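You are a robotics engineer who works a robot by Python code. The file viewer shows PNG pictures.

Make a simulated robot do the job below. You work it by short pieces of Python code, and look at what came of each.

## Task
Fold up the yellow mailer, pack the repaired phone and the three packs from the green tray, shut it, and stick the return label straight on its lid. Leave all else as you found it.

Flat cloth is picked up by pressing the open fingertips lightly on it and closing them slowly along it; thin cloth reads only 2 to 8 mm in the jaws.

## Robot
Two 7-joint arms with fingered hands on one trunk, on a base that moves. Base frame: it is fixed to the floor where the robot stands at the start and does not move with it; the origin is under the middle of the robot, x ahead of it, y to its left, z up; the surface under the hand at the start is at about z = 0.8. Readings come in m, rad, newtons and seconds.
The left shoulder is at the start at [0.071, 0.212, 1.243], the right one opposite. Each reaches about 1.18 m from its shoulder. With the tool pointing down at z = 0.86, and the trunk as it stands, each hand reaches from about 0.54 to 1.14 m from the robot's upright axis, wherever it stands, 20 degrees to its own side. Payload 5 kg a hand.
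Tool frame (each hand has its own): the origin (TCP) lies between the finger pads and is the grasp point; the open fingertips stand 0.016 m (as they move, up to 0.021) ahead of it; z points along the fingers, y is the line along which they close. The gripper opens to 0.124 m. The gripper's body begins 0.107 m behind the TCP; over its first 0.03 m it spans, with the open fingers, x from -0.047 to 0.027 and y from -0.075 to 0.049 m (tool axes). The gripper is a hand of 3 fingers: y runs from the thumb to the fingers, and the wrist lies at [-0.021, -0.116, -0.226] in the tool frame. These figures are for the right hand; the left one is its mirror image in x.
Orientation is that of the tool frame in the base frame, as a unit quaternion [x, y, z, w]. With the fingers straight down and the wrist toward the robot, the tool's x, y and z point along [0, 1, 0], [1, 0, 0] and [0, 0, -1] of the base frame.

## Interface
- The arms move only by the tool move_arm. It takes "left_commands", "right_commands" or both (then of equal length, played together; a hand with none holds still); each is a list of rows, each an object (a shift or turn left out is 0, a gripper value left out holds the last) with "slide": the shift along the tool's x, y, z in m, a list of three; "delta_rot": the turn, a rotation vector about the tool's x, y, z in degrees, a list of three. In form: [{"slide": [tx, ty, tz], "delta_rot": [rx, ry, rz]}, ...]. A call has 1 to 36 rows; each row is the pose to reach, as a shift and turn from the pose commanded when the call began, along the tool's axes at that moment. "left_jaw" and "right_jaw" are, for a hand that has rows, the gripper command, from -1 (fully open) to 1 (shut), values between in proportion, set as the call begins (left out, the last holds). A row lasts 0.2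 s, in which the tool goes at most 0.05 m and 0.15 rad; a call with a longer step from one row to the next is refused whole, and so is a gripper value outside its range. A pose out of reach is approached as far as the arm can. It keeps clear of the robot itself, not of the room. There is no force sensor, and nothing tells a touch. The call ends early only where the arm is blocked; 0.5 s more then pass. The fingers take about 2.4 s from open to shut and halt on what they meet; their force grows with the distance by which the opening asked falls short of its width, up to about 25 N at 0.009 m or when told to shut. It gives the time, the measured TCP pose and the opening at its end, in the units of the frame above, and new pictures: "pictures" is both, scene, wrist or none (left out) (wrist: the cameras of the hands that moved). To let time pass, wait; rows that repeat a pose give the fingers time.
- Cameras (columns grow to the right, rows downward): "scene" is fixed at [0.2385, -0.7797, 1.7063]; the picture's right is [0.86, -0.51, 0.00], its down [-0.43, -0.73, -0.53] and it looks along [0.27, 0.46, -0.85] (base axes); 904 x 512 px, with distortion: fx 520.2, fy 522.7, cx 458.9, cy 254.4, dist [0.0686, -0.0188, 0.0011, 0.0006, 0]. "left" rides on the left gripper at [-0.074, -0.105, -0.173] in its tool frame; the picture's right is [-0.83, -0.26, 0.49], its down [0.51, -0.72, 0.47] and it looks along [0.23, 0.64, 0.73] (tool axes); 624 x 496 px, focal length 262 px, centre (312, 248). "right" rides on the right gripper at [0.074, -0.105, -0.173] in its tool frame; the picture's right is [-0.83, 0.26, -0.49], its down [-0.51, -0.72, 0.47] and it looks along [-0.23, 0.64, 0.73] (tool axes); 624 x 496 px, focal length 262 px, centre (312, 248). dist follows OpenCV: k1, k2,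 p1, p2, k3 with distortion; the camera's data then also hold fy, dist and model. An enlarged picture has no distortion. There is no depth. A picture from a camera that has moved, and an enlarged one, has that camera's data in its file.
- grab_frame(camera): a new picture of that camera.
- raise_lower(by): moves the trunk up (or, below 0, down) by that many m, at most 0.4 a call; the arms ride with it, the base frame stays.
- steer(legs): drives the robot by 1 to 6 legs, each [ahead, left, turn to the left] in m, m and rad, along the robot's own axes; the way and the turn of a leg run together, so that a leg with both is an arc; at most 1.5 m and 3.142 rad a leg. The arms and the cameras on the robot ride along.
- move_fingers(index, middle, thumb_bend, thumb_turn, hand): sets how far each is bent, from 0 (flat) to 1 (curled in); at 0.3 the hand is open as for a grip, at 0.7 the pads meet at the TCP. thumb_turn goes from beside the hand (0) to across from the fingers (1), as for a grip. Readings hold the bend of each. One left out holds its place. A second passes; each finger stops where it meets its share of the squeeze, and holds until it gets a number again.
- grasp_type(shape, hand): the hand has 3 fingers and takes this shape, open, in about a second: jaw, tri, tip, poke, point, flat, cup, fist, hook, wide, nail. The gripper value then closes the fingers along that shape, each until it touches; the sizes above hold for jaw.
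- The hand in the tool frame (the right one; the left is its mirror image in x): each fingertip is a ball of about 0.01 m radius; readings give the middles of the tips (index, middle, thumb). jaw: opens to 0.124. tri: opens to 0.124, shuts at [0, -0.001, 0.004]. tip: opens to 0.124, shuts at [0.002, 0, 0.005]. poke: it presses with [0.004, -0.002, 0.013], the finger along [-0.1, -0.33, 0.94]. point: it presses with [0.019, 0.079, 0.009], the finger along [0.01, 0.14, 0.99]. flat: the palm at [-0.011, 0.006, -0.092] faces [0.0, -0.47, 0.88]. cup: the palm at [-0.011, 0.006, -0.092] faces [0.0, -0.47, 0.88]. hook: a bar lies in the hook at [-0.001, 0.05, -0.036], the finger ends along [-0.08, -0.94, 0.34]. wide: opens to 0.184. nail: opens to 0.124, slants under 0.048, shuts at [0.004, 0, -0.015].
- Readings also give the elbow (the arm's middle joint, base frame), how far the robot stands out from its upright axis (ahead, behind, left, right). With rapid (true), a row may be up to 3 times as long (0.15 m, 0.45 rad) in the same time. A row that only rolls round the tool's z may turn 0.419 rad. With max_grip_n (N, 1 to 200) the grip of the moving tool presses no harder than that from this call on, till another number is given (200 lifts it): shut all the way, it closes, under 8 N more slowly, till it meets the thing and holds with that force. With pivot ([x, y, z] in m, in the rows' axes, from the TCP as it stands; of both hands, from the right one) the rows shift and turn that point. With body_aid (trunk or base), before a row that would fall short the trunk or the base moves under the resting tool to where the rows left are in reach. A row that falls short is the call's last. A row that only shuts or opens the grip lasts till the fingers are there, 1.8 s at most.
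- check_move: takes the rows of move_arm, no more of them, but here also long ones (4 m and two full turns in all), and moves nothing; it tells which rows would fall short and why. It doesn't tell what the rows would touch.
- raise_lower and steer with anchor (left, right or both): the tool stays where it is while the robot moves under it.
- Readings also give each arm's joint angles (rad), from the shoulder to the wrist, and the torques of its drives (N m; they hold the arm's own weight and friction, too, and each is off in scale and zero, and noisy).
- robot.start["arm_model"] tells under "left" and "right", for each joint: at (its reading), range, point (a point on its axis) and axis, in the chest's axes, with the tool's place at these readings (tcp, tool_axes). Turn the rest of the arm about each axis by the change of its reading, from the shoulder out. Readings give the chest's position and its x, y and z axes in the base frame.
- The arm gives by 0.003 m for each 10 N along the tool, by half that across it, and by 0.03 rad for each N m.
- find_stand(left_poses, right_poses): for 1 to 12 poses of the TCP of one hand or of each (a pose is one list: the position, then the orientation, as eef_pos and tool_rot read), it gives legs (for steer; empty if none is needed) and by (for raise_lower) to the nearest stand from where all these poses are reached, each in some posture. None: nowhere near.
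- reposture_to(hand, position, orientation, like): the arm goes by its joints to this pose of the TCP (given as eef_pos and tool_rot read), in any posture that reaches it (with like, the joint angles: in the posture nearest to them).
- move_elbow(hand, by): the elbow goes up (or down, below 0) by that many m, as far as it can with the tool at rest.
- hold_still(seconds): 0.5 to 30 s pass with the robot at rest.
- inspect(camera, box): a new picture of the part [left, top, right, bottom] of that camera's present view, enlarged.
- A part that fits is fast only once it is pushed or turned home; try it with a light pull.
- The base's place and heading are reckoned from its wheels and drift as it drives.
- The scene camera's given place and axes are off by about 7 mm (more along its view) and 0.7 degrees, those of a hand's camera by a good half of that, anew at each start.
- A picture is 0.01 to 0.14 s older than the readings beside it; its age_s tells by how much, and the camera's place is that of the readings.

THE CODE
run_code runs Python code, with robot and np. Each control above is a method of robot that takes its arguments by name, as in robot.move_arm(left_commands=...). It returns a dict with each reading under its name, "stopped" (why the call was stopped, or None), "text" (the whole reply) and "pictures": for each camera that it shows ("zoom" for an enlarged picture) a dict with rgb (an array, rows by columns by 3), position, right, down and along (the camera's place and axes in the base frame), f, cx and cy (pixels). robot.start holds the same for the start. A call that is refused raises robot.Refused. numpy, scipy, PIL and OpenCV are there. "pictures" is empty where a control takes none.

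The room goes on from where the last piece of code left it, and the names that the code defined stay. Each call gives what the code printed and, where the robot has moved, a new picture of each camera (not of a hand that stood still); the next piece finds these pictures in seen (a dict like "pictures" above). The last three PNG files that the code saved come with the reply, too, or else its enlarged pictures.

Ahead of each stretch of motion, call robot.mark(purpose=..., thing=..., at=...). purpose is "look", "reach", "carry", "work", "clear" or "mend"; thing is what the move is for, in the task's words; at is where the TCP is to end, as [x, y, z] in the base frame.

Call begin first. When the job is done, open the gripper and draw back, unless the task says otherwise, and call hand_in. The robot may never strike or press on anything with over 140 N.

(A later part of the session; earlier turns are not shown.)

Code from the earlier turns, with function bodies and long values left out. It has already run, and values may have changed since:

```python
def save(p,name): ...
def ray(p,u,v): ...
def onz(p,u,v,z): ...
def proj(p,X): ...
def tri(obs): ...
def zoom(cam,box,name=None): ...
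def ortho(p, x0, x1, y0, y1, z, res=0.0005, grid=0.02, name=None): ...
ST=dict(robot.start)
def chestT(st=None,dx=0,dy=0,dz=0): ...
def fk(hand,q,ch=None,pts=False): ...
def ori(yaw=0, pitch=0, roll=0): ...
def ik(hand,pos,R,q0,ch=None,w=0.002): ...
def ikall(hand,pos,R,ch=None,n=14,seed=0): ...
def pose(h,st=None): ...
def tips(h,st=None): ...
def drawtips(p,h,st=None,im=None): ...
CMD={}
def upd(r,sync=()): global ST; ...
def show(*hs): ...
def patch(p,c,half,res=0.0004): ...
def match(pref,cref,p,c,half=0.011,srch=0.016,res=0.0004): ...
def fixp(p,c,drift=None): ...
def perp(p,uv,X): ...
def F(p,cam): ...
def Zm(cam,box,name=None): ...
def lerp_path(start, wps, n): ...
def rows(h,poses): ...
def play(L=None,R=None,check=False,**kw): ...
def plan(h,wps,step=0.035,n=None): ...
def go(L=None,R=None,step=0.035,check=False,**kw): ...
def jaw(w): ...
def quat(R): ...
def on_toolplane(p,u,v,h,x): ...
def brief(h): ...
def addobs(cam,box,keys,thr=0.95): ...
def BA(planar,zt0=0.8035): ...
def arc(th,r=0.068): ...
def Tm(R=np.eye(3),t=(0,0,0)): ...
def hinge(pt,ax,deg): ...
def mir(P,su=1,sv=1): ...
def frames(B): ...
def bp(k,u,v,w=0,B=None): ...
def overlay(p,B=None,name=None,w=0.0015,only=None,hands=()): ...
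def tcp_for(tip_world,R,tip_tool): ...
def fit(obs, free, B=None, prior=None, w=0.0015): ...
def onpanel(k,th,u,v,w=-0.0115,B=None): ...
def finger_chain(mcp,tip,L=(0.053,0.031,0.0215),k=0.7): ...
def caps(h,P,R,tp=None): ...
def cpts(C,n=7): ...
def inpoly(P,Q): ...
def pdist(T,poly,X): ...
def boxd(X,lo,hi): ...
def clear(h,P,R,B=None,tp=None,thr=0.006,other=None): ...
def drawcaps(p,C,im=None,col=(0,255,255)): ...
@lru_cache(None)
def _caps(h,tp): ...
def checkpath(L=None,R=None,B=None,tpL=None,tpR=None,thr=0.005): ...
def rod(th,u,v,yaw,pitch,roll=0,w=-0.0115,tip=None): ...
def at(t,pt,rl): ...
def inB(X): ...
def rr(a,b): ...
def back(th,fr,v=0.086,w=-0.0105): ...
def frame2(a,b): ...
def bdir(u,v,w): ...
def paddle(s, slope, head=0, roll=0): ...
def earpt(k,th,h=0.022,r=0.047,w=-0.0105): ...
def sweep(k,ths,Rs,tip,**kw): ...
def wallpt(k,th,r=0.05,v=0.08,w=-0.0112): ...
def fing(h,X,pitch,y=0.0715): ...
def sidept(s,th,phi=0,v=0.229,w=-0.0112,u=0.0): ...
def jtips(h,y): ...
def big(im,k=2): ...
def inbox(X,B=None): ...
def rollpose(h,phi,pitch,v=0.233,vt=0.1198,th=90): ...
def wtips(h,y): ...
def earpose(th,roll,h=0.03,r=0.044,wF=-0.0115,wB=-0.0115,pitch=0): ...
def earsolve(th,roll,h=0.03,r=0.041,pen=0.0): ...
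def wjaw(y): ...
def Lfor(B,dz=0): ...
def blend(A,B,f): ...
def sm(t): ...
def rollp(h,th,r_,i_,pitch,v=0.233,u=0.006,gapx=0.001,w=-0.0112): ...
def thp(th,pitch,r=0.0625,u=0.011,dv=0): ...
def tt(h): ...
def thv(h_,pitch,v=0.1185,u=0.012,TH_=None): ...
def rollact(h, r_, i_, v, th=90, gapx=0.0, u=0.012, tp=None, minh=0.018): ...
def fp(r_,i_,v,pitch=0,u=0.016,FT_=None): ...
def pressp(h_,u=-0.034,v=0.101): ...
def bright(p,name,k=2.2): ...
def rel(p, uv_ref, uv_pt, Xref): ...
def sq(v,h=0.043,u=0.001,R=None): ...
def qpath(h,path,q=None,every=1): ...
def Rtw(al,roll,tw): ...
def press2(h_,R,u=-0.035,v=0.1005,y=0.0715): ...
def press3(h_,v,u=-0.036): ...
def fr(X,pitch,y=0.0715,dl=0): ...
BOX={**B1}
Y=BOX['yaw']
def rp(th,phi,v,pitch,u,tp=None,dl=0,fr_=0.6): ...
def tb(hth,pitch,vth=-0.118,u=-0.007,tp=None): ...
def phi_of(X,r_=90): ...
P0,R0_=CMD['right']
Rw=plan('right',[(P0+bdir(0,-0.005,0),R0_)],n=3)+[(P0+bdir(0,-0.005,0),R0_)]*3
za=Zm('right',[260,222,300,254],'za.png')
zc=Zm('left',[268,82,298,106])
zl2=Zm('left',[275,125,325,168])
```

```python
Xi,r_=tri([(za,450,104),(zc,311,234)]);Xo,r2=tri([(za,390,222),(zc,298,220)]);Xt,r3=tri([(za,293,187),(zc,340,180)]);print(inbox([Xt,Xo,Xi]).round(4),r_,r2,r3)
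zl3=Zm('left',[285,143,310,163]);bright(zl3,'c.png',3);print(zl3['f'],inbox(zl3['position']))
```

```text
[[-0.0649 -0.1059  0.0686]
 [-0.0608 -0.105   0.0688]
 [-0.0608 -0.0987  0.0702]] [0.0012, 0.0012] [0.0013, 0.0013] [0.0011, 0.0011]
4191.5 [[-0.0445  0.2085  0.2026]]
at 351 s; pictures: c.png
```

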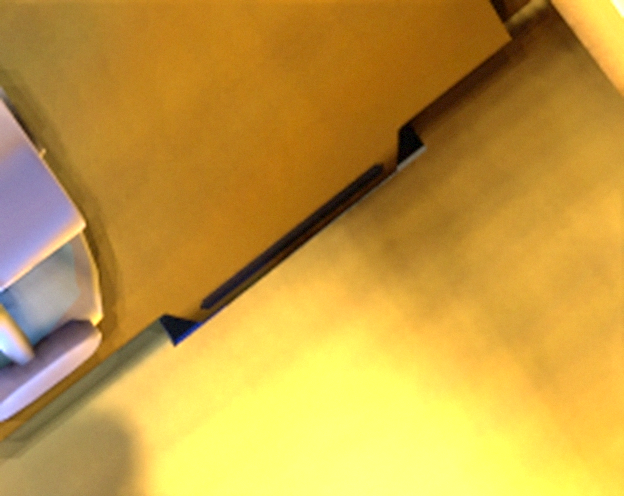

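```python
robot.mark(purpose='work',thing='yellow mailer',at=CMD['right'][0].tolist())
upd(robot.move_fingers(index=0.58,middle=0.58,thumb_bend=0.675,hand='right'))
show('right');print(inbox(tips('right')).round(4),inbox(tips('left')).round(4))
za=Zm('right',[260,222,300,254],'za.png');zc=Zm('left',[268,82,298,106]);bright(zc,'zc.png',1.5);zl2=Zm('left',[275,125,325,168]);bright(zl2,'c.png')
```

```text
right pos [ 0.4271 -0.042   0.8305] err mm [ 1.1 -0.   0.8] rot err [ 0.2 -0.2 -0. ] gap 0.0323 bend [0.57, 0.57, 0.67, 1.0]
   tips [[0.4226, -0.0103, 0.8265], [0.4474, -0.0151, 0.8279], [0.4307, -0.0575, 0.8269]] 
   tool tips [[0.0093, 0.0304, 0.0055], [-0.016, 0.0295, 0.0041], [-0.0059, -0.0149, 0.0029]] 
   q [1.484, 0.873, -1.344, 2.044, -1.744, 0.883, 2.77] tq [32.43, 8.35, 18.31, 7.21, 0.39, -1.24, 0.21] elbow [0.2103, -0.5547, 1.0733]
[[-0.0132 -0.0746  0.0245]
 [ 0.0121 -0.0756  0.0259]
 [ 0.002  -0.12    0.0249]] [[0.0118 0.0946 0.0149]
 [0.0355 0.0665 0.0118]
 [0.0229 0.1176 0.02  ]]
at 352 s; pictures: scene, right, za.png, zc.png, c.png
```

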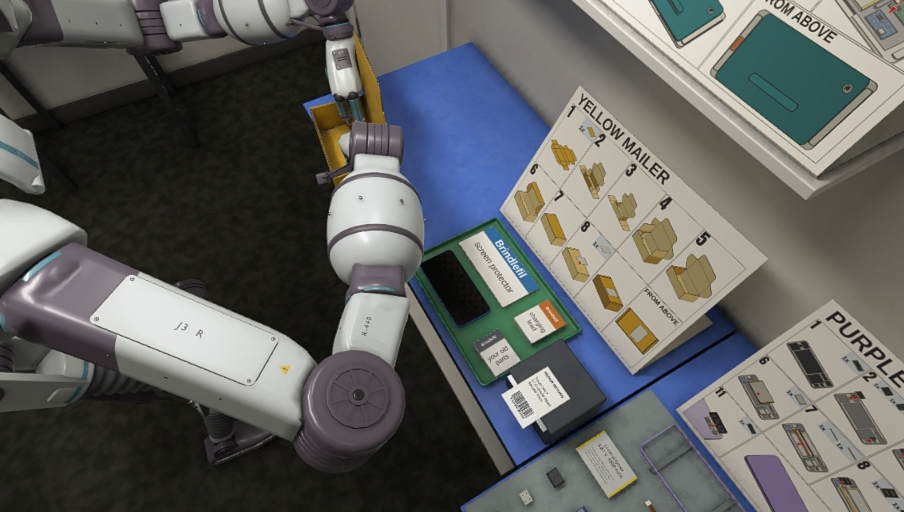

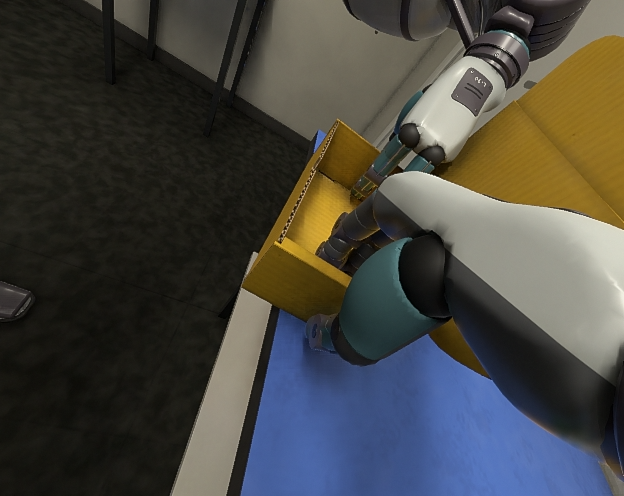

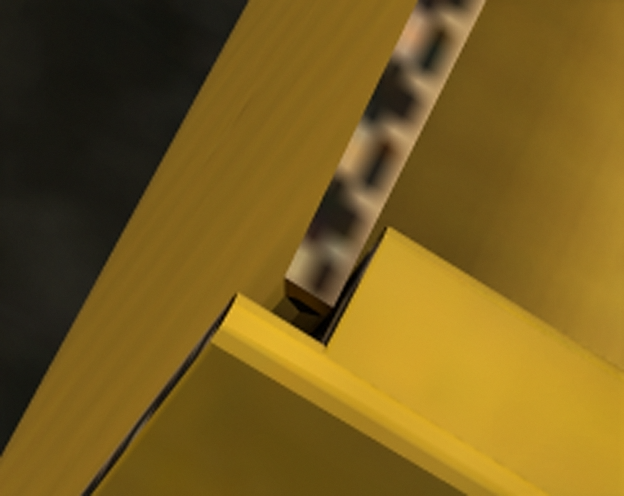

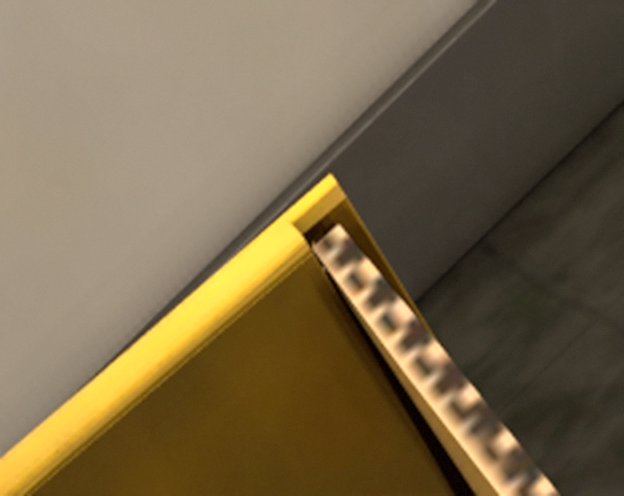

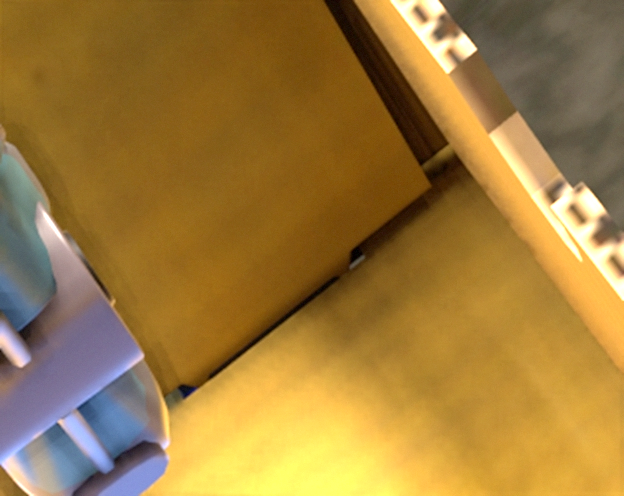

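```python
BOX={**BOX,'oR':89.5,'rR':85,'iR':95,'eBR':90,'eFR':90}
zs3=Zm('scene',[300,85,380,150]);zl2=Zm('left',[250,70,440,300])
overlay(zl2,BOX,'c.png',w=0,only=['F','oL','rL','oR','rR']);overlay(zs3,BOX,'a.png',w=0,only=['F','oL','rL'])
yp=0.04;TPP=np.array(wtips('right',yp))
def press4(h_,v,pitch=45,u=-0.035,dl=0):
    R=ori(Y+90-dl,pitch);return (tcp_for(bp('base',u,v,h_),R,TPP[:2].mean(0)),R)
for pitch,dl,u in[(45,0,-0.035),(38,0,-0.035),(38,-6,-0.035),(45,0,-0.032),(32,0,-0.035)]:
    P,R=press4(0.074,0.100,pitch,u,dl);print(pitch,dl,u,inbox(P+R@TPP[2]).round(3),{k:v for k,v in clear('right',P,R,BOX,TPP,0.009,caps('left',*pose('left'),tt('left'))).items() if not(k[:4] in('idx3','mid3') and k[-1]=='L')},ik('right',P,R,ST['right_joint angles'])[0].round(2))
```

```text
45 0 -0.035 [[-0.039  0.042  0.017]] {'th3~base': 5.1, 'idx3~F': 2.6, 'th1~F': 1.5, 'th1b~F': 4.6, 'th2~F': 7.7, 'wrist~oR': 7.4, 'wrist~rR': 7.4, 'wrist~iR': 7.6, 'th3~table': 8.1, 'mid1~other': -0.3, 'mid2~other': 0.2} [ 0.99  0.62 -0.97  1.93 -1.35  0.5   2.12]
38 0 -0.035 [[-0.039  0.036  0.025]] {'idx3~F': 2.6, 'th1~F': 8.2, 'th1b~F': 5.0, 'th2~F': 7.7, 'mid1~other': -0.4, 'mid2~other': 0.8} [ 1.18  0.68 -1.16  1.97 -1.52  0.44  2.4 ]
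38 -6 -0.035 [[-0.032  0.036  0.025]] {'idx3~F': 2.6, 'wrist2~dR': -4.9, 'mid1~other': -3.1, 'mid2~other': -0.8} [ 1.13  0.63 -1.06  1.91 -1.36  0.6   2.2 ]
45 0 -0.032 [[-0.036  0.042  0.017]] {'th3~base': 5.1, 'idx3~F': 5.3, 'th1~F': 4.4, 'th1b~F': 7.6, 'wrist~oR': 7.4, 'wrist~rR': 7.4, 'wrist~iR': 7.6, 'th3~table': 8.1, 'mid1~other': -3.3, 'mid2~other': -2.8} [ 0.99  0.61 -0.96  1.93 -1.35  0.5   2.12]
32 0 -0.035 [[-0.039  0.031  0.032]] {'idx3~F': 2.6, 'th2~F': 7.8, 'mid1~other': 0.6, 'mid2~other': 2.3} [ 1.29  0.69 -1.26  2.   -1.69  0.47  2.64]
at 352 s; pictures: c.png, a.png
```

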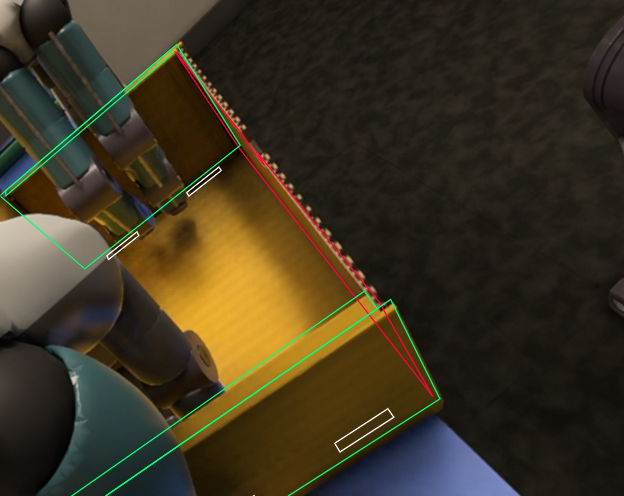

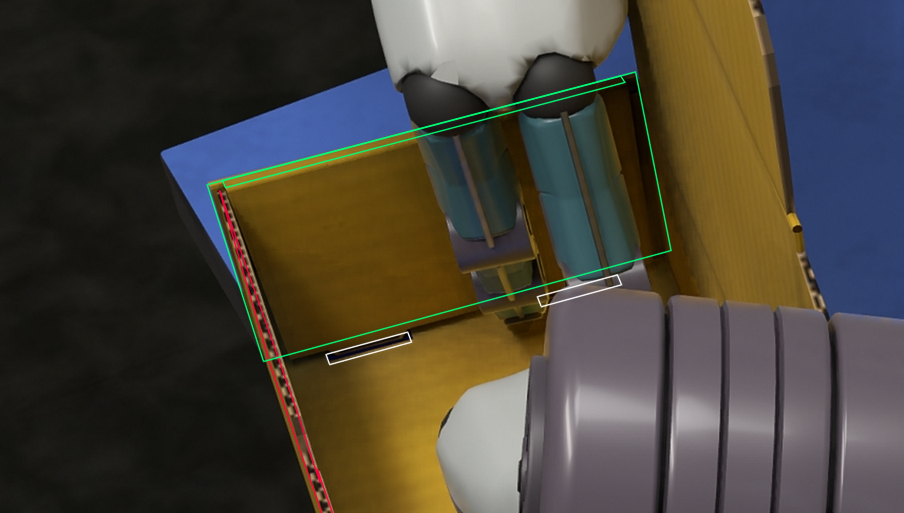

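```python
oth=caps('left',*pose('left'),tt('left'));res=[]
for al in(-12,-6,0,6):
  for roll in(52,60,68):
    for tw in(40,48,56,64):
      for y in(0.06,0.0875):
        R=Rtw(al,roll,tw);tp=np.array(wtips('right',y));P=tcp_for(bp('base',-0.036,0.1,0.073),R,tp[1]);n=R[2]
        o={k:v for k,v in clear('right',P,R,BOX,tp,0.02,oth).items() if not(k[:4] in('mid3','mid2') and k[-1]=='L')}
        m=min(o.items(),key=lambda kv:kv[1]) if o else('',20)
        res.append((round(0.0085*n[1]+0.009*n[2]-0.0057*abs(n[0]),4),al,roll,tw,y,m))
for r_ in sorted([r for r in res if r[5][1]>4.5],reverse=True)[:14]: print(r_)
```

```text
(np.float64(-0.0011), -12, 68, 48, 0.06, ('idx3~rL', 6.7))
(np.float64(-0.0023), 0, 60, 48, 0.06, ('idx3~rL', 5.1))
(np.float64(-0.0023), -6, 60, 48, 0.0875, ('idx3~rL', 5.9))
(np.float64(-0.0023), -6, 60, 48, 0.06, ('idx3~rL', 5.9))
(np.float64(-0.0023), -12, 60, 48, 0.0875, ('idx3~rL', 6.5))
(np.float64(-0.0023), -12, 60, 48, 0.06, ('idx3~rL', 6.5))
(np.float64(-0.0024), -6, 68, 40, 0.06, ('palm~F', 5.9))
(np.float64(-0.0024), -12, 68, 40, 0.06, ('idx3~rL', 8.8))
(np.float64(-0.0035), 6, 60, 40, 0.06, ('idx3~rL', 6.9))
(np.float64(-0.0035), 0, 60, 40, 0.0875, ('palm~F', 6.9))
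(np.float64(-0.0035), 0, 60, 40, 0.06, ('idx3~rL', 7.5))
(np.float64(-0.0035), -6, 60, 40, 0.0875, ('idx3~rL', 8.1))
(np.float64(-0.0035), -6, 60, 40, 0.06, ('idx3~rL', 8.1))
(np.float64(-0.0035), -12, 60, 40, 0.0875, ('mid2~F', 8.0))
at 352 s; pictures: none, as the robot has not moved
```

```python
Rq=Rtw(-9,62,48);yq=0.0875
P0,R0_=CMD['right']
w=[(P0+[0,0,0.075],ori(Y+90,8)),(bp('base',-0.05,-0.085,0.125),ori(Y+80,38)),press3(0.135,0.0,-0.045),press3(0.102,0.082,-0.036)]
w[2]=(w[2][0],Rtw(-6,60,56))
Rw=plan('right',w,step=0.033);print(len(Rw))
bad=False
for i,(P,R) in enumerate(Rw):
    y=min(yq,0.03+0.0055*(i+1));tp=np.array(wtips('right',y));tp[2,1]=-min(yq,0.015+0.0055*(i+1))
    o=clear('right',P,R,BOX,tp,0.007,oth)
    if o: print(i,o)
print(clear('right',*press3(0.072,0.100),BOX,wtips('right',yq),0.009,oth))
qpath('right',Rw,every=3);play(R=Rw,check=True);
```

```text
18
0 {'th3~oR': 5.4}
{'idx3~F': 8.9, 'mid1~F': 4.1, 'mid2~F': 6.6, 'mid3~eFL': -2.0, 'idx3~oL': 6.1, 'mid3~oL': -3.4, 'idx3~rL': 5.5, 'mid3~rL': -9.9, 'idx3~iL': 5.6, 'mid3~iL': -9.9}
0 [ 1.5   0.89 -1.32  2.06 -1.71  0.89  2.77] 0.0
3 [ 1.49  0.96 -1.25  2.14 -1.61  0.79  2.75] 0.0
6 [ 1.31  1.06 -1.2   2.23 -1.59  0.43  2.68] 0.0
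9 [ 1.04  1.04 -1.08  2.27 -1.78  0.16  2.87] 0.0001
12 [ 0.5   0.75 -0.65  2.28 -2.    0.24  3.  ] 0.0
15 [ 0.29  0.4  -0.53  2.23 -2.14  0.35  3.  ] 0.0
17 [ 0.25  0.22 -0.51  2.17 -2.25  0.39  3.  ] 0.0
every row is in reach
right fingertips at the last pose, as now bent (base frame): [[0.369, 0.161, 0.876], [0.383, 0.148, 0.862], [0.344, 0.146, 0.838]]
at 352 s; pictures: scene
```

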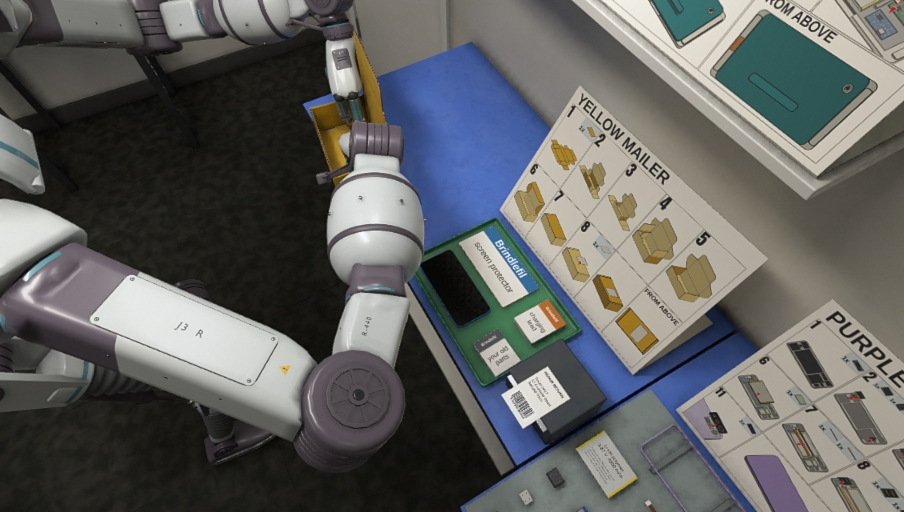

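```python
def trypath(h,w,step=0.033,tpf=None,B=None,oth=None,thr=0.007,every=3):
    Pw=plan(h,w,step=step);print(len(Pw),'rows')
    for i,(P,R) in enumerate(Pw):
        o=clear(h,P,R,B or BOX,tpf(i) if tpf else tt(h),thr,oth)
        if o: print(i,o)
    qpath(h,Pw,every=every);return Pw
def tpf(i):
    tp=np.array(wtips('right',min(yq,0.03+0.0055*(i+1))));tp[2,1]=-min(yq,0.015+0.0055*(i+1));return tp
w=[(P0+[0,0,0.07]+bdir(0,-0.004,0),ori(Y+90,10)),(bp('base',-0.045,-0.135,0.115),ori(Y+92,55)),(bp('base',-0.09,-0.06,0.11),Rtw(0,66,70)),press3(0.102,0.082,-0.036)]
Rw=trypath('right',w,tpf=tpf,oth=oth,every=2)
```

```text
20 rows
0 {'th3~oR': 6.5}
0 [ 1.49  0.9  -1.32  2.06 -1.7   0.88  2.75] 0.0
2 [ 1.5   0.95 -1.26  2.1  -1.58  0.84  2.7 ] 0.0
4 [ 1.38  1.02 -1.18  2.11 -1.39  0.68  2.47] 0.0
6 [ 1.17  1.06 -1.03  2.1  -1.09  0.6   2.12] 0.0
8 [ 0.9   1.02 -0.79  2.07 -0.78  0.64  1.75] 0.0
10 [ 0.7   0.94 -0.64  2.05 -0.6   0.67  1.56] 0.0
12 [ 0.6   0.87 -0.64  2.11 -0.56  0.5   1.58] 0.0
14 [ 0.54  0.78 -0.69  2.16 -0.55  0.29  1.6 ] 0.0
16 [ 0.57  0.71 -0.82  2.18 -0.57  0.03  1.61] 0.0
18 [ 0.58  0.61 -0.91  2.17 -0.56 -0.18  1.6 ] 0.0
19 [ 0.58  0.57 -0.93  2.17 -0.55 -0.26  1.59] 0.0
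at 352 s; pictures: none, as the robot has not moved
```

```python
robot.mark(purpose='mend',thing='yellow mailer',at=Rw[-1][0].tolist())
play(R=Rw,right_jaw=wjaw(0.088),max_grip_n=200)
show();print(inbox(tips('right')).round(4),inbox(tips('left')).round(4))
zb=Zm('right',[300,245,370,300],'zb.png');zc=Zm('left',[310,165,410,245],'zc.png');zs=Zm('scene',[318,120,348,138]);bright(zs,'zs.png')
```

```text
left pos [0.485  0.1623 0.8229] err mm [ 0.7 -1.4  6.2] rot err [-0.9 -0.1  0.6] gap 0.0109 bend [0.67, 0.5, 0.66, 1.0]
   tips [[0.4728, 0.1531, 0.8169], [0.4919, 0.1217, 0.8138], [0.4872, 0.1741, 0.8221]] 
   tool tips [[-0.0099, 0.012, 0.0052], [0.0156, 0.0386, 0.0068], [-0.0004, -0.0119, 0.0016]] 
   q [1.096, 0.695, -0.651, 1.789, 1.445, -1.574, -1.047] tq [28.68, 4.65, 7.36, 7.21, 0.83, 0.54, -0.31] elbow [0.1734, 0.5018, 0.9532]
right pos [0.3503 0.1493 0.8536] err mm [ 0.1  0.  -0.1] rot err [ 0.3 -0.3  0.2] gap 0.156 bend [0.23, 0.23, 0.0, 1.0]
   tips [[0.4069, 0.1586, 0.92], [0.4227, 0.1482, 0.9042], [0.2838, 0.1322, 0.7997]] 
   tool tips [[0.0091, 0.0869, -0.0078], [-0.0154, 0.0869, -0.005], [0.0003, -0.087, -0.0073]] 
   q [0.539, 0.543, -0.89, 2.164, -0.454, -0.234, 1.463] tq [13.74, 4.92, 8.85, 17.3, -0.31, 1.12, 0.2] elbow [-0.0253, -0.436, 0.8212]
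[[-0.0543  0.09    0.118 ]
 [-0.037   0.0821  0.1022]
 [-0.1719  0.0452 -0.0023]] [[0.0117 0.0945 0.0149]
 [0.0354 0.0664 0.0118]
 [0.0228 0.1174 0.0201]]
at 356 s; pictures: scene, right, zb.png, zc.png, zs.png
```

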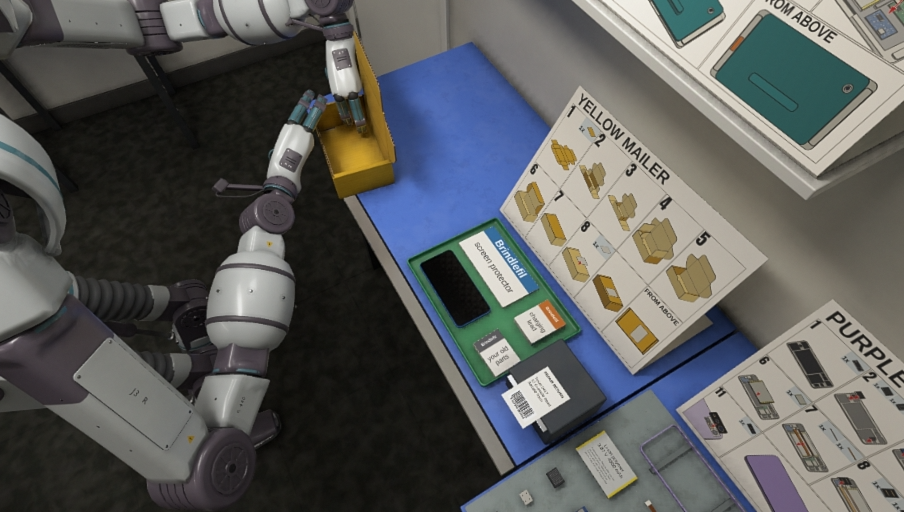

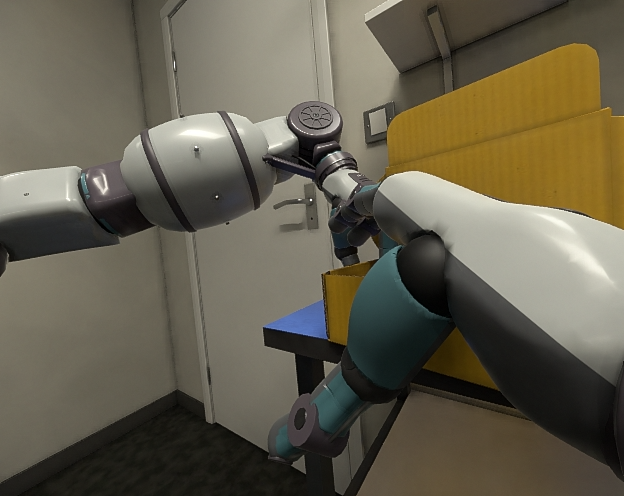

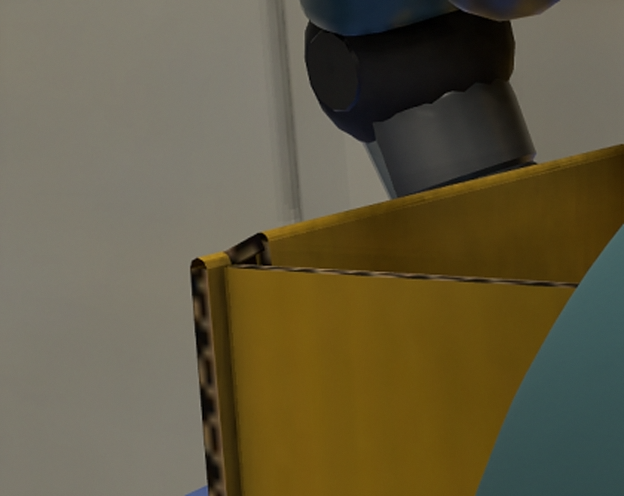

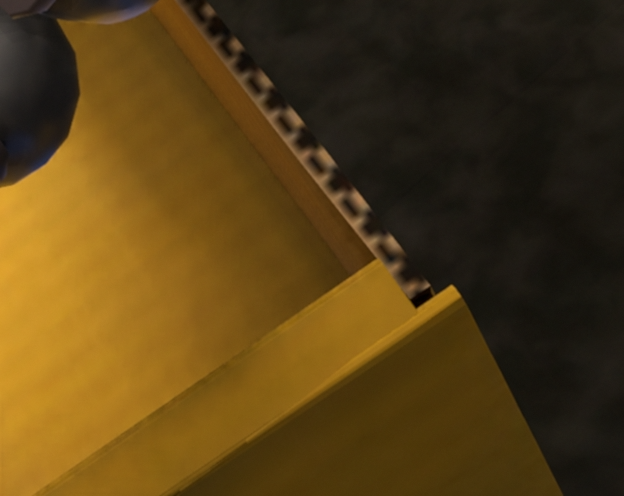

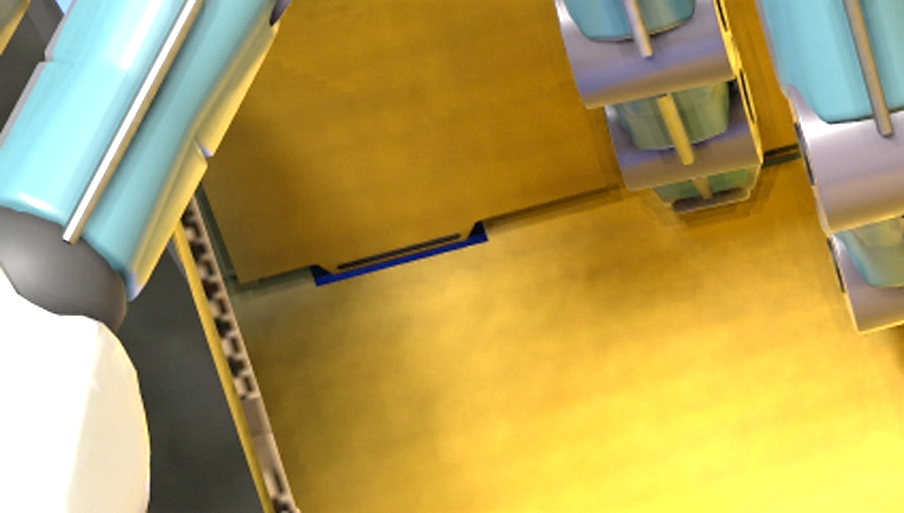

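```python
Xi,r_=tri([(zb,262,243),(zc,377,262)]);Xo,r2=tri([(zb,231,258),(zc,417,312)]);print(inbox([Xo,Xi]).round(4),r_,r2)
vi=inbox(Xi)[0][1]
Rw=plan('right',[press3(0.092,vi-0.002),press3(0.080,vi-0.001),press3(0.056,vi+0.001)],n=7)
robot.mark(purpose='mend',thing='yellow mailer',at=Rw[-1][0].tolist())
play(R=Rw); print(inbox(tips('right')).round(4))
zs=Zm('scene',[318,120,348,138]);bright(zs,'zs0.png')
upd(robot.move_fingers(index=0.635,thumb_bend=0.645,hand='left'))
show();print(inbox(tips('right')).round(4),inbox(tips('left')).round(4))
zb=Zm('right',[322,222,372,260]);bright(zb,'zb.png',2);zs=Zm('scene',[318,120,348,138]);bright(zs,'zs.png')
```

```text
[[-0.0583  0.1082  0.0677]
 [-0.0585  0.1024  0.0699]] [0.0, 0.0] [0.0006, 0.0006]
[[-0.0565  0.1066  0.08  ]
 [-0.0347  0.0988  0.0743]
 [-0.1706  0.0651 -0.0448]]
left pos [0.4832 0.1608 0.8217] err mm [-1.1 -2.9  5. ] rot err [-0.7 -0.1  0.2] gap 0.0211 bend [0.62, 0.45, 0.65, 1.0]
   tips [[0.4702, 0.1448, 0.8137], [0.4883, 0.1097, 0.813], [0.487, 0.176, 0.8201]] 
   tool tips [[-0.0091, 0.019, 0.0067], [0.0164, 0.0491, 0.0055], [0.0003, -0.0155, 0.0026]] 
   q [1.096, 0.695, -0.654, 1.787, 1.443, -1.576, -1.049] tq [30.26, 7.16, 9.16, 7.98, 0.29, 0.68, -0.31] elbow [0.1737, 0.5022, 0.9529]
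right pos [0.3554 0.167  0.8177] err mm [ 1.9 -3.5 10. ] rot err [ 0.8 -3.5 -0.4] gap 0.1552 bend [0.24, 0.21, 0.0, 1.0]
   tips [[0.4095, 0.1766, 0.8862], [0.4278, 0.1632, 0.8773], [0.2918, 0.1511, 0.76]] 
   tool tips [[0.0086, 0.0872, -0.0057], [-0.0152, 0.0923, -0.0075], [0.0003, -0.087, -0.0073]] 
   q [0.456, 0.438, -0.824, 2.051, -0.534, -0.094, 1.408] tq [0.19, 9.15, -2.9, 3.55, 0.63, -2.57, 0.43] elbow [-0.0562, -0.3893, 0.801]
[[-0.0545  0.1081  0.0842]
 [-0.0343  0.0977  0.0753]
 [-0.1669  0.0652 -0.042 ]] [[0.0104 0.0859 0.0117]
 [0.0336 0.054  0.011 ]
 [0.0223 0.1193 0.0181]]
at 360 s; pictures: scene, right, left, zs0.png, zb.png, zs.png
```

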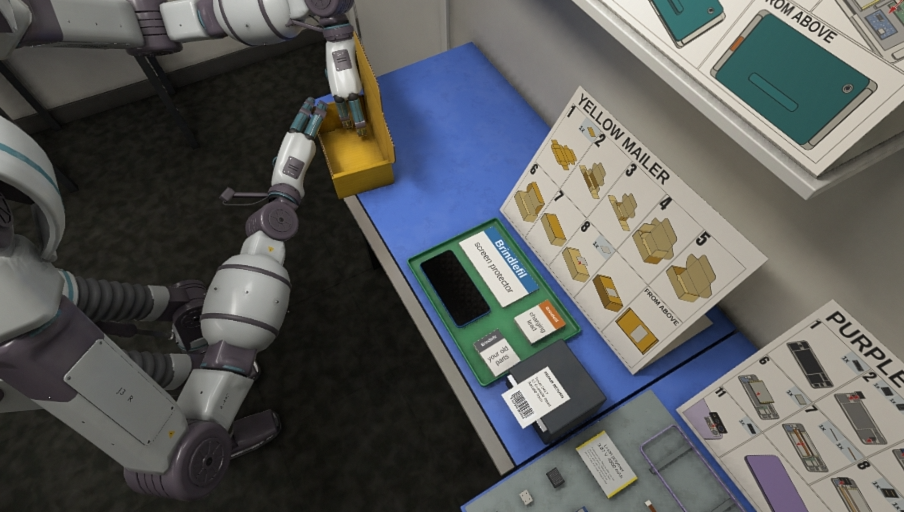

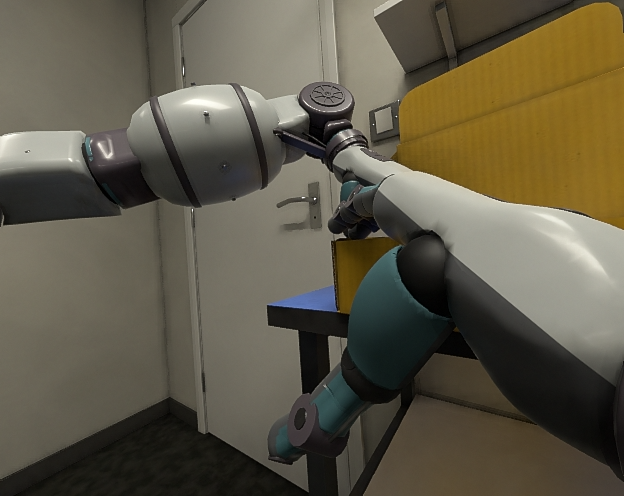

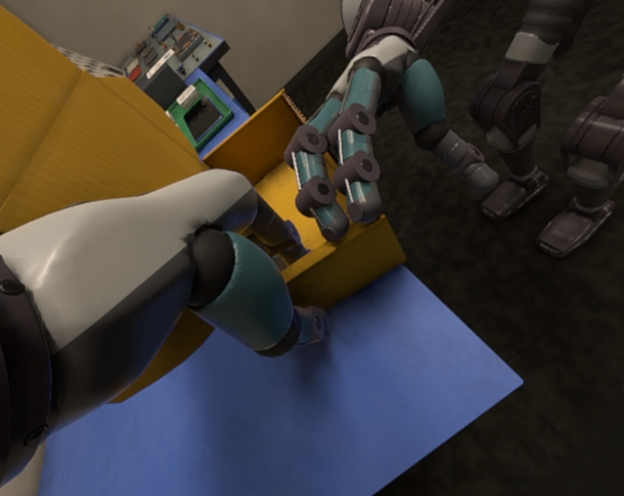

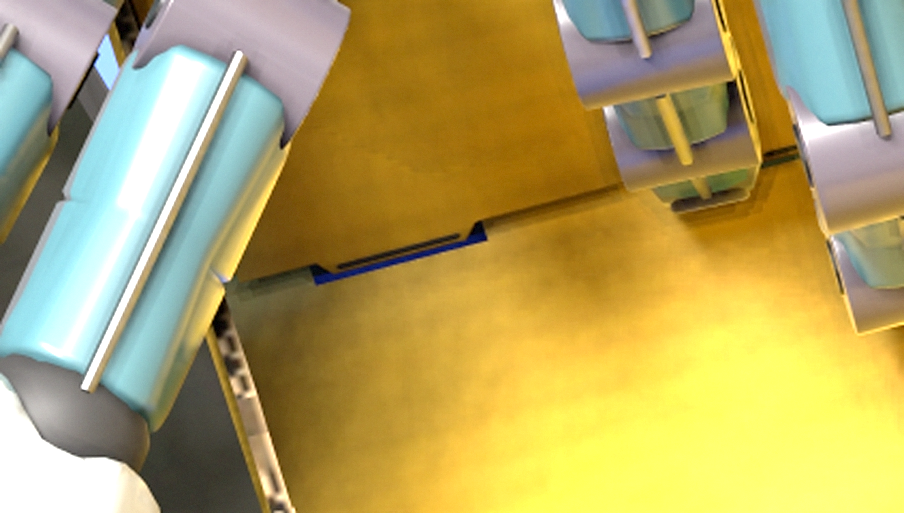

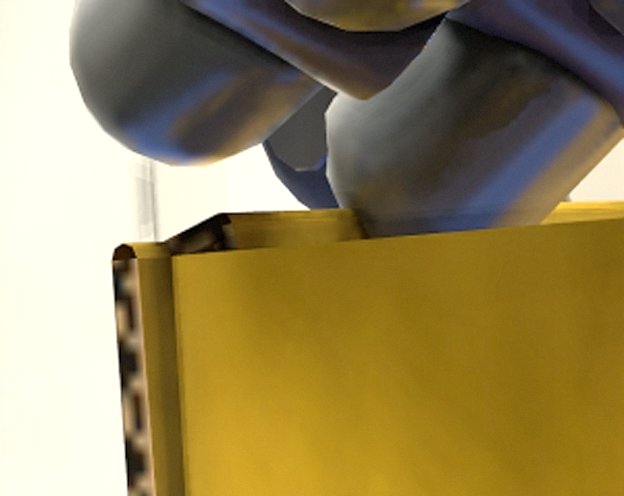

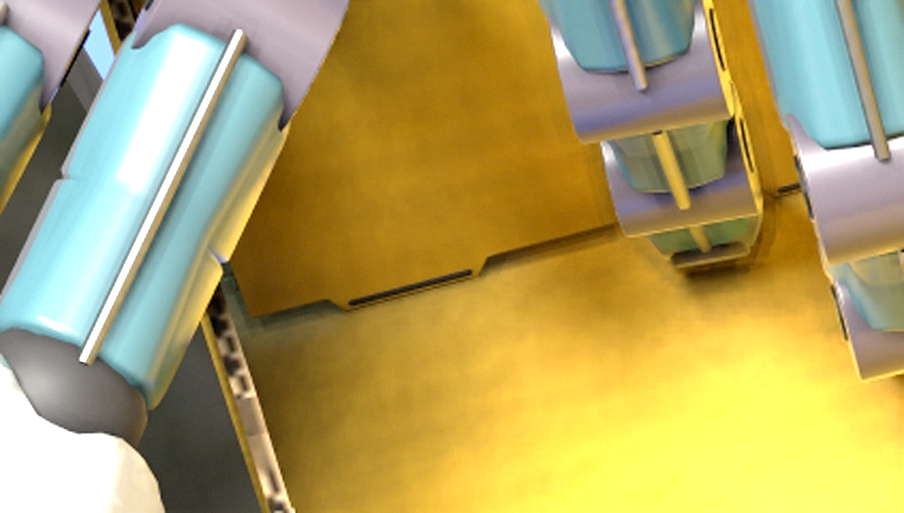

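```python
Rw=plan('right',[press3(0.088,vi-0.002),press3(0.090,vi+0.0045)],n=5)
robot.mark(purpose='mend',thing='yellow mailer',at=Rw[-1][0].tolist())
play(R=Rw+[Rw[-1]]*2); print(inbox(tips('right')).round(4),tt('right'))
zb=Zm('right',[312,240,372,290],'zb.png');zc=Zm('left',[310,185,400,260],'zc.png');zs=Zm('scene',[300,85,380,150],'zs.png')
```

```text
[[-0.0545  0.1168  0.1052]
 [-0.0396  0.1074  0.0867]
 [-0.1712  0.0711 -0.0142]] [[ 0.0091  0.0859 -0.006 ]
 [-0.016   0.082  -0.0035]
 [ 0.0003 -0.087  -0.0073]]
at 362 s; pictures: scene, right, left, zb.png, zc.png, zs.png
```

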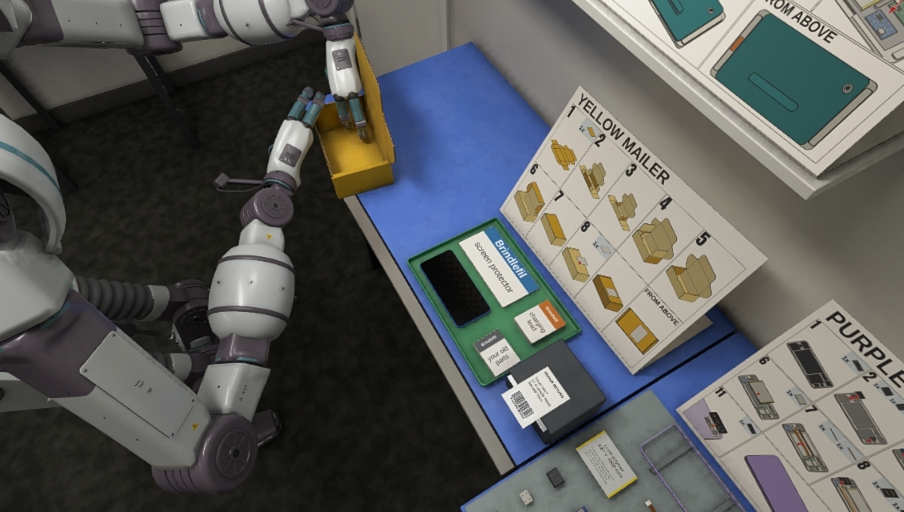

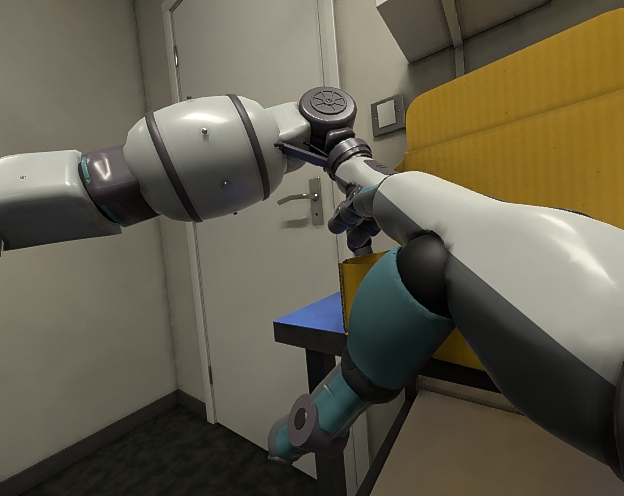

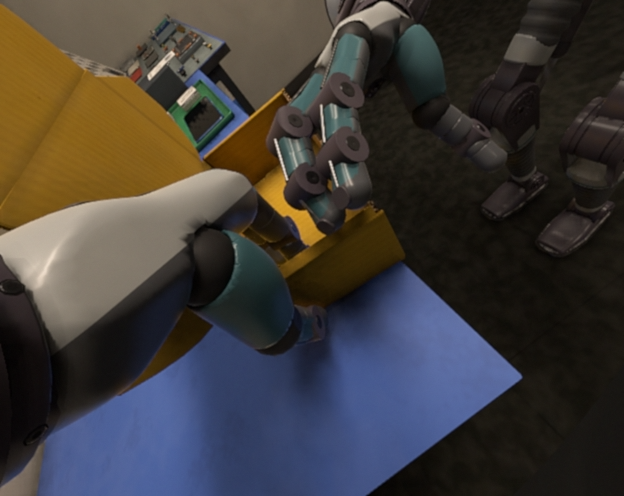

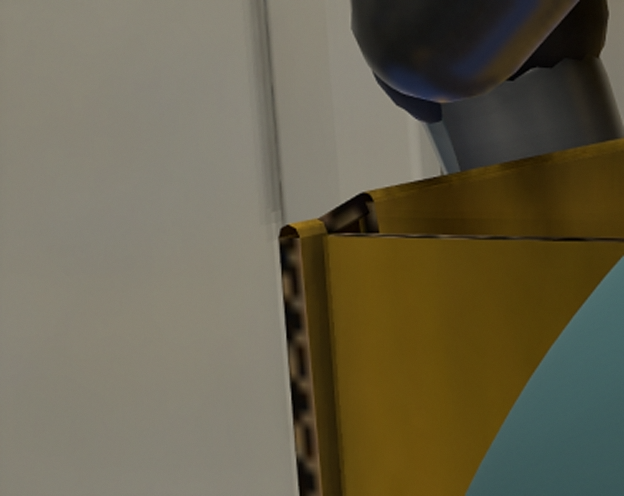

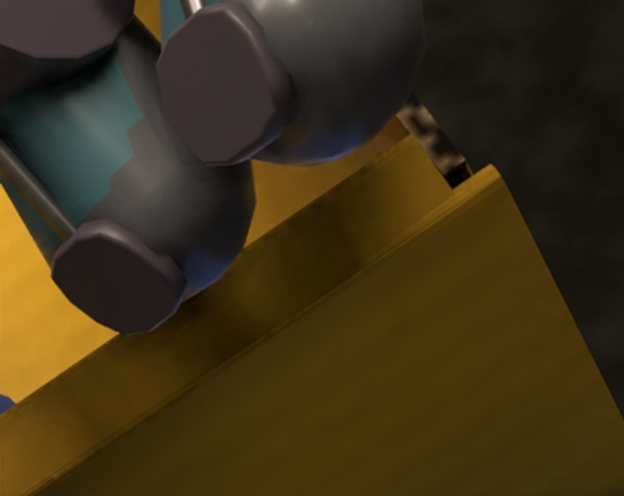

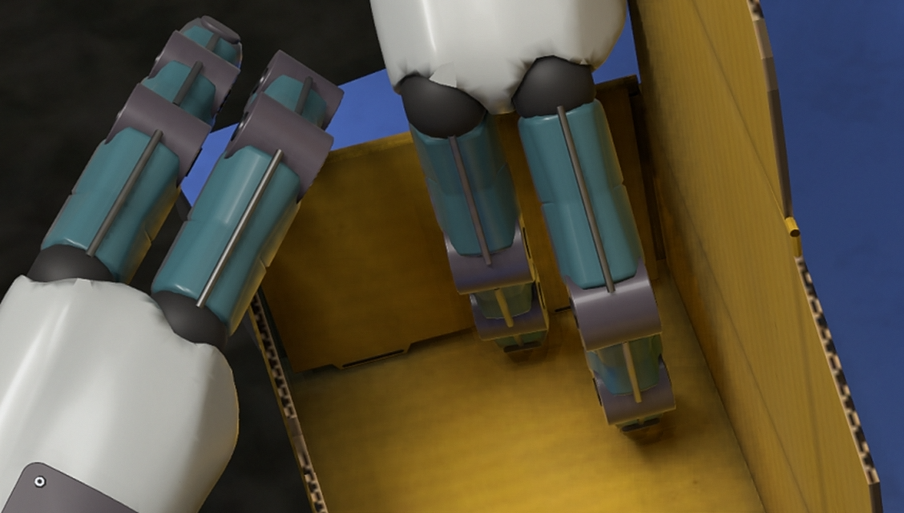

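```python
Xi,r_=tri([(zb,367,205),(zc,414,139)]);Xo,r2=tri([(zb,325,225),(zc,454,194)]);print(inbox([Xo,Xi]).round(4),r_,r2)
vi=inbox(Xi)[0][1]
Rw=plan('right',[press3(0.080,vi+0.0028),press3(0.062,vi+0.0048)],n=6)
robot.mark(purpose='mend',thing='yellow mailer',at=Rw[-1][0].tolist())
play(R=Rw);show('right'); print(inbox(tips('right')).round(4))
zb=Zm('right',[322,222,372,260]);bright(zb,'zb.png',2);zc=Zm('left',[310,185,400,260],'zc.png');zs=Zm('scene',[318,120,348,138]);bright(zs,'zs.png')
```

```text
[[-0.0592  0.1082  0.0676]
 [-0.0596  0.1023  0.0698]] [0.0002, 0.0002] [0.0003, 0.0003]
right pos [0.3551 0.1732 0.8202] err mm [ 1.1 -0.9  6.5] rot err [ 0.4 -1.9 -0.1] gap 0.1562 bend [0.24, 0.2, 0.0, 1.0]
   tips [[0.4096, 0.1835, 0.8867], [0.4289, 0.1716, 0.8804], [0.2901, 0.1564, 0.7644]] 
   tool tips [[0.0091, 0.0859, -0.006], [-0.0129, 0.0941, -0.0077], [0.0003, -0.087, -0.0073]] 
   q [0.494, 0.456, -0.867, 2.059, -0.553, -0.145, 1.468] tq [7.01, 5.55, 2.46, 9.21, 0.29, -0.92, 0.44] elbow [-0.0455, -0.3992, 0.8045]
[[-0.0554  0.115   0.0847]
 [-0.0345  0.1062  0.0784]
 [-0.1694  0.0702 -0.0376]]
at 364 s; pictures: scene, right, left, zb.png, zc.png, zs.png
```

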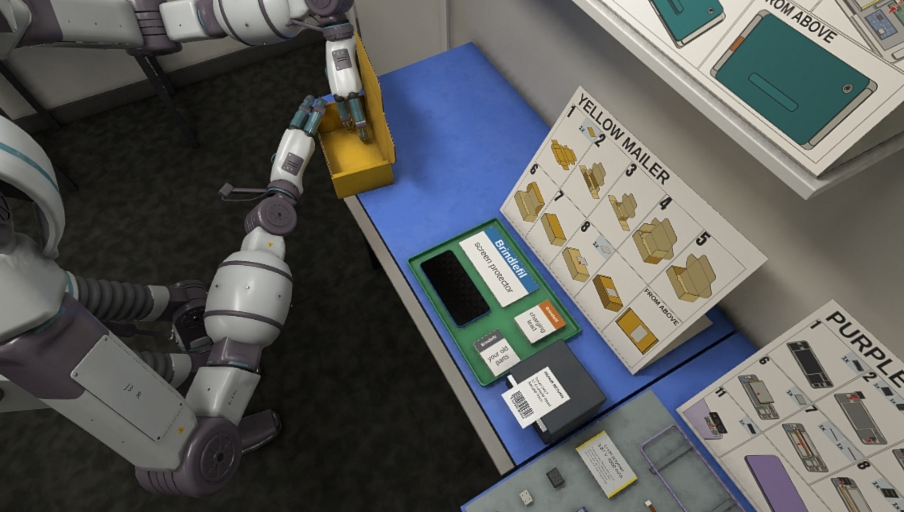

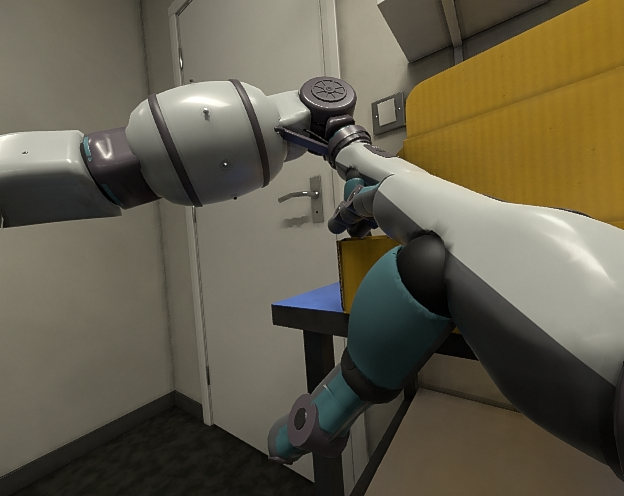

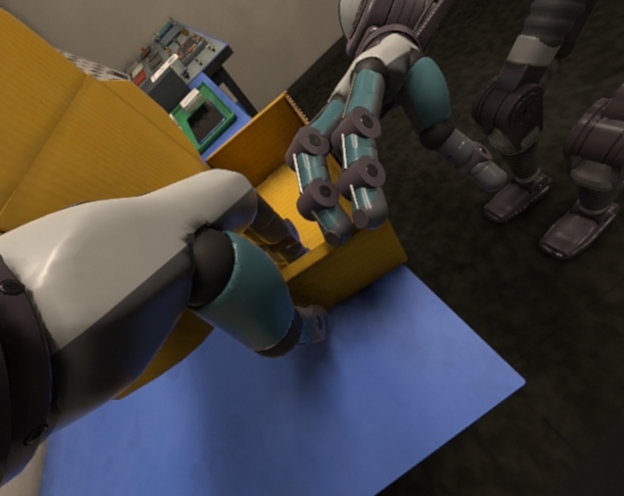

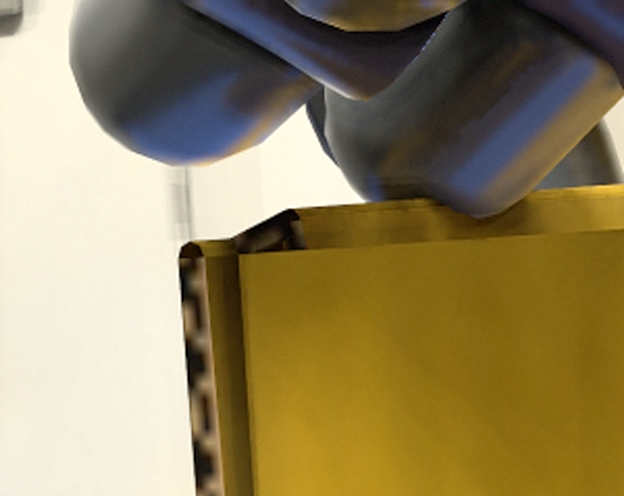

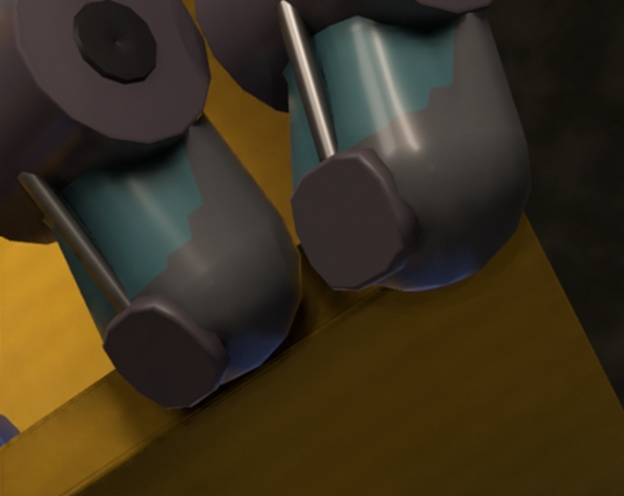

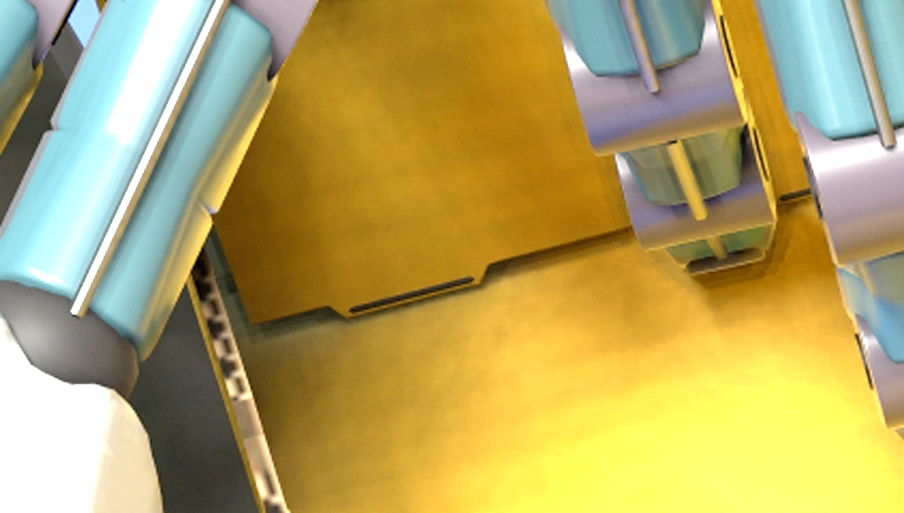

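```python
Lw=plan('left',[(CMD['left'][0]+[0,0,0.009],None)],n=2)
Rw=plan('right',[press3(0.059,vi+0.0030)],n=2)
robot.mark(purpose='mend',thing='yellow mailer',at=Lw[-1][0].tolist())
play(L=Lw,R=Rw)
upd(robot.move_fingers(index=0.695,thumb_bend=0.665,hand='left'))
show();print(inbox(tips('right')).round(4),inbox(tips('left')).round(4))
zb=Zm('right',[322,222,372,260]);bright(zb,'zb.png',2);zs=Zm('scene',[318,120,348,138]);bright(zs,'zs.png')
```

```text
left pos [0.4846 0.1607 0.8273] err mm [ 0.3 -3.   1.6] rot err [-0.1  0.1  0.2] gap 0.0219 bend [0.63, 0.35, 0.66, 1.0]
   tips [[0.4718, 0.1461, 0.8203], [0.486, 0.0951, 0.8171], [0.4882, 0.1778, 0.8246]] 
   tool tips [[-0.0092, 0.0176, 0.0057], [0.0161, 0.0642, 0.0053], [-0.0003, -0.0172, 0.004]] 
   q [1.107, 0.693, -0.66, 1.789, 1.442, -1.588, -1.038] tq [36.17, 7.21, 15.7, 7.79, 0.59, 0.39, -0.33] elbow [0.1763, 0.5035, 0.9512]
right pos [0.3553 0.1736 0.8225] err mm [ 1.5  1.3 11.8] rot err [ 0.3 -3.6  0.5] gap 0.1552 bend [0.24, 0.22, 0.0, 1.0]
   tips [[0.4077, 0.1846, 0.8906], [0.4265, 0.1723, 0.8792], [0.2921, 0.1561, 0.7648]] 
   tool tips [[0.0091, 0.0859, -0.006], [-0.0158, 0.0895, -0.0058], [0.0003, -0.087, -0.0073]] 
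   q [0.494, 0.456, -0.86, 2.056, -0.564, -0.12, 1.459] tq [-2.43, 14.17, -2.07, 0.37, 0.95, -3.09, 0.48] elbow [-0.0404, -0.3992, 0.8022]
[[-0.0574  0.1158  0.0886]
 [-0.0369  0.1065  0.0772]
 [-0.1673  0.0702 -0.0372]] [[0.0118 0.0874 0.0183]
 [0.0335 0.0392 0.0151]
 [0.0232 0.1213 0.0226]]
at 366 s; pictures: scene, right, left, zb.png, zs.png
```

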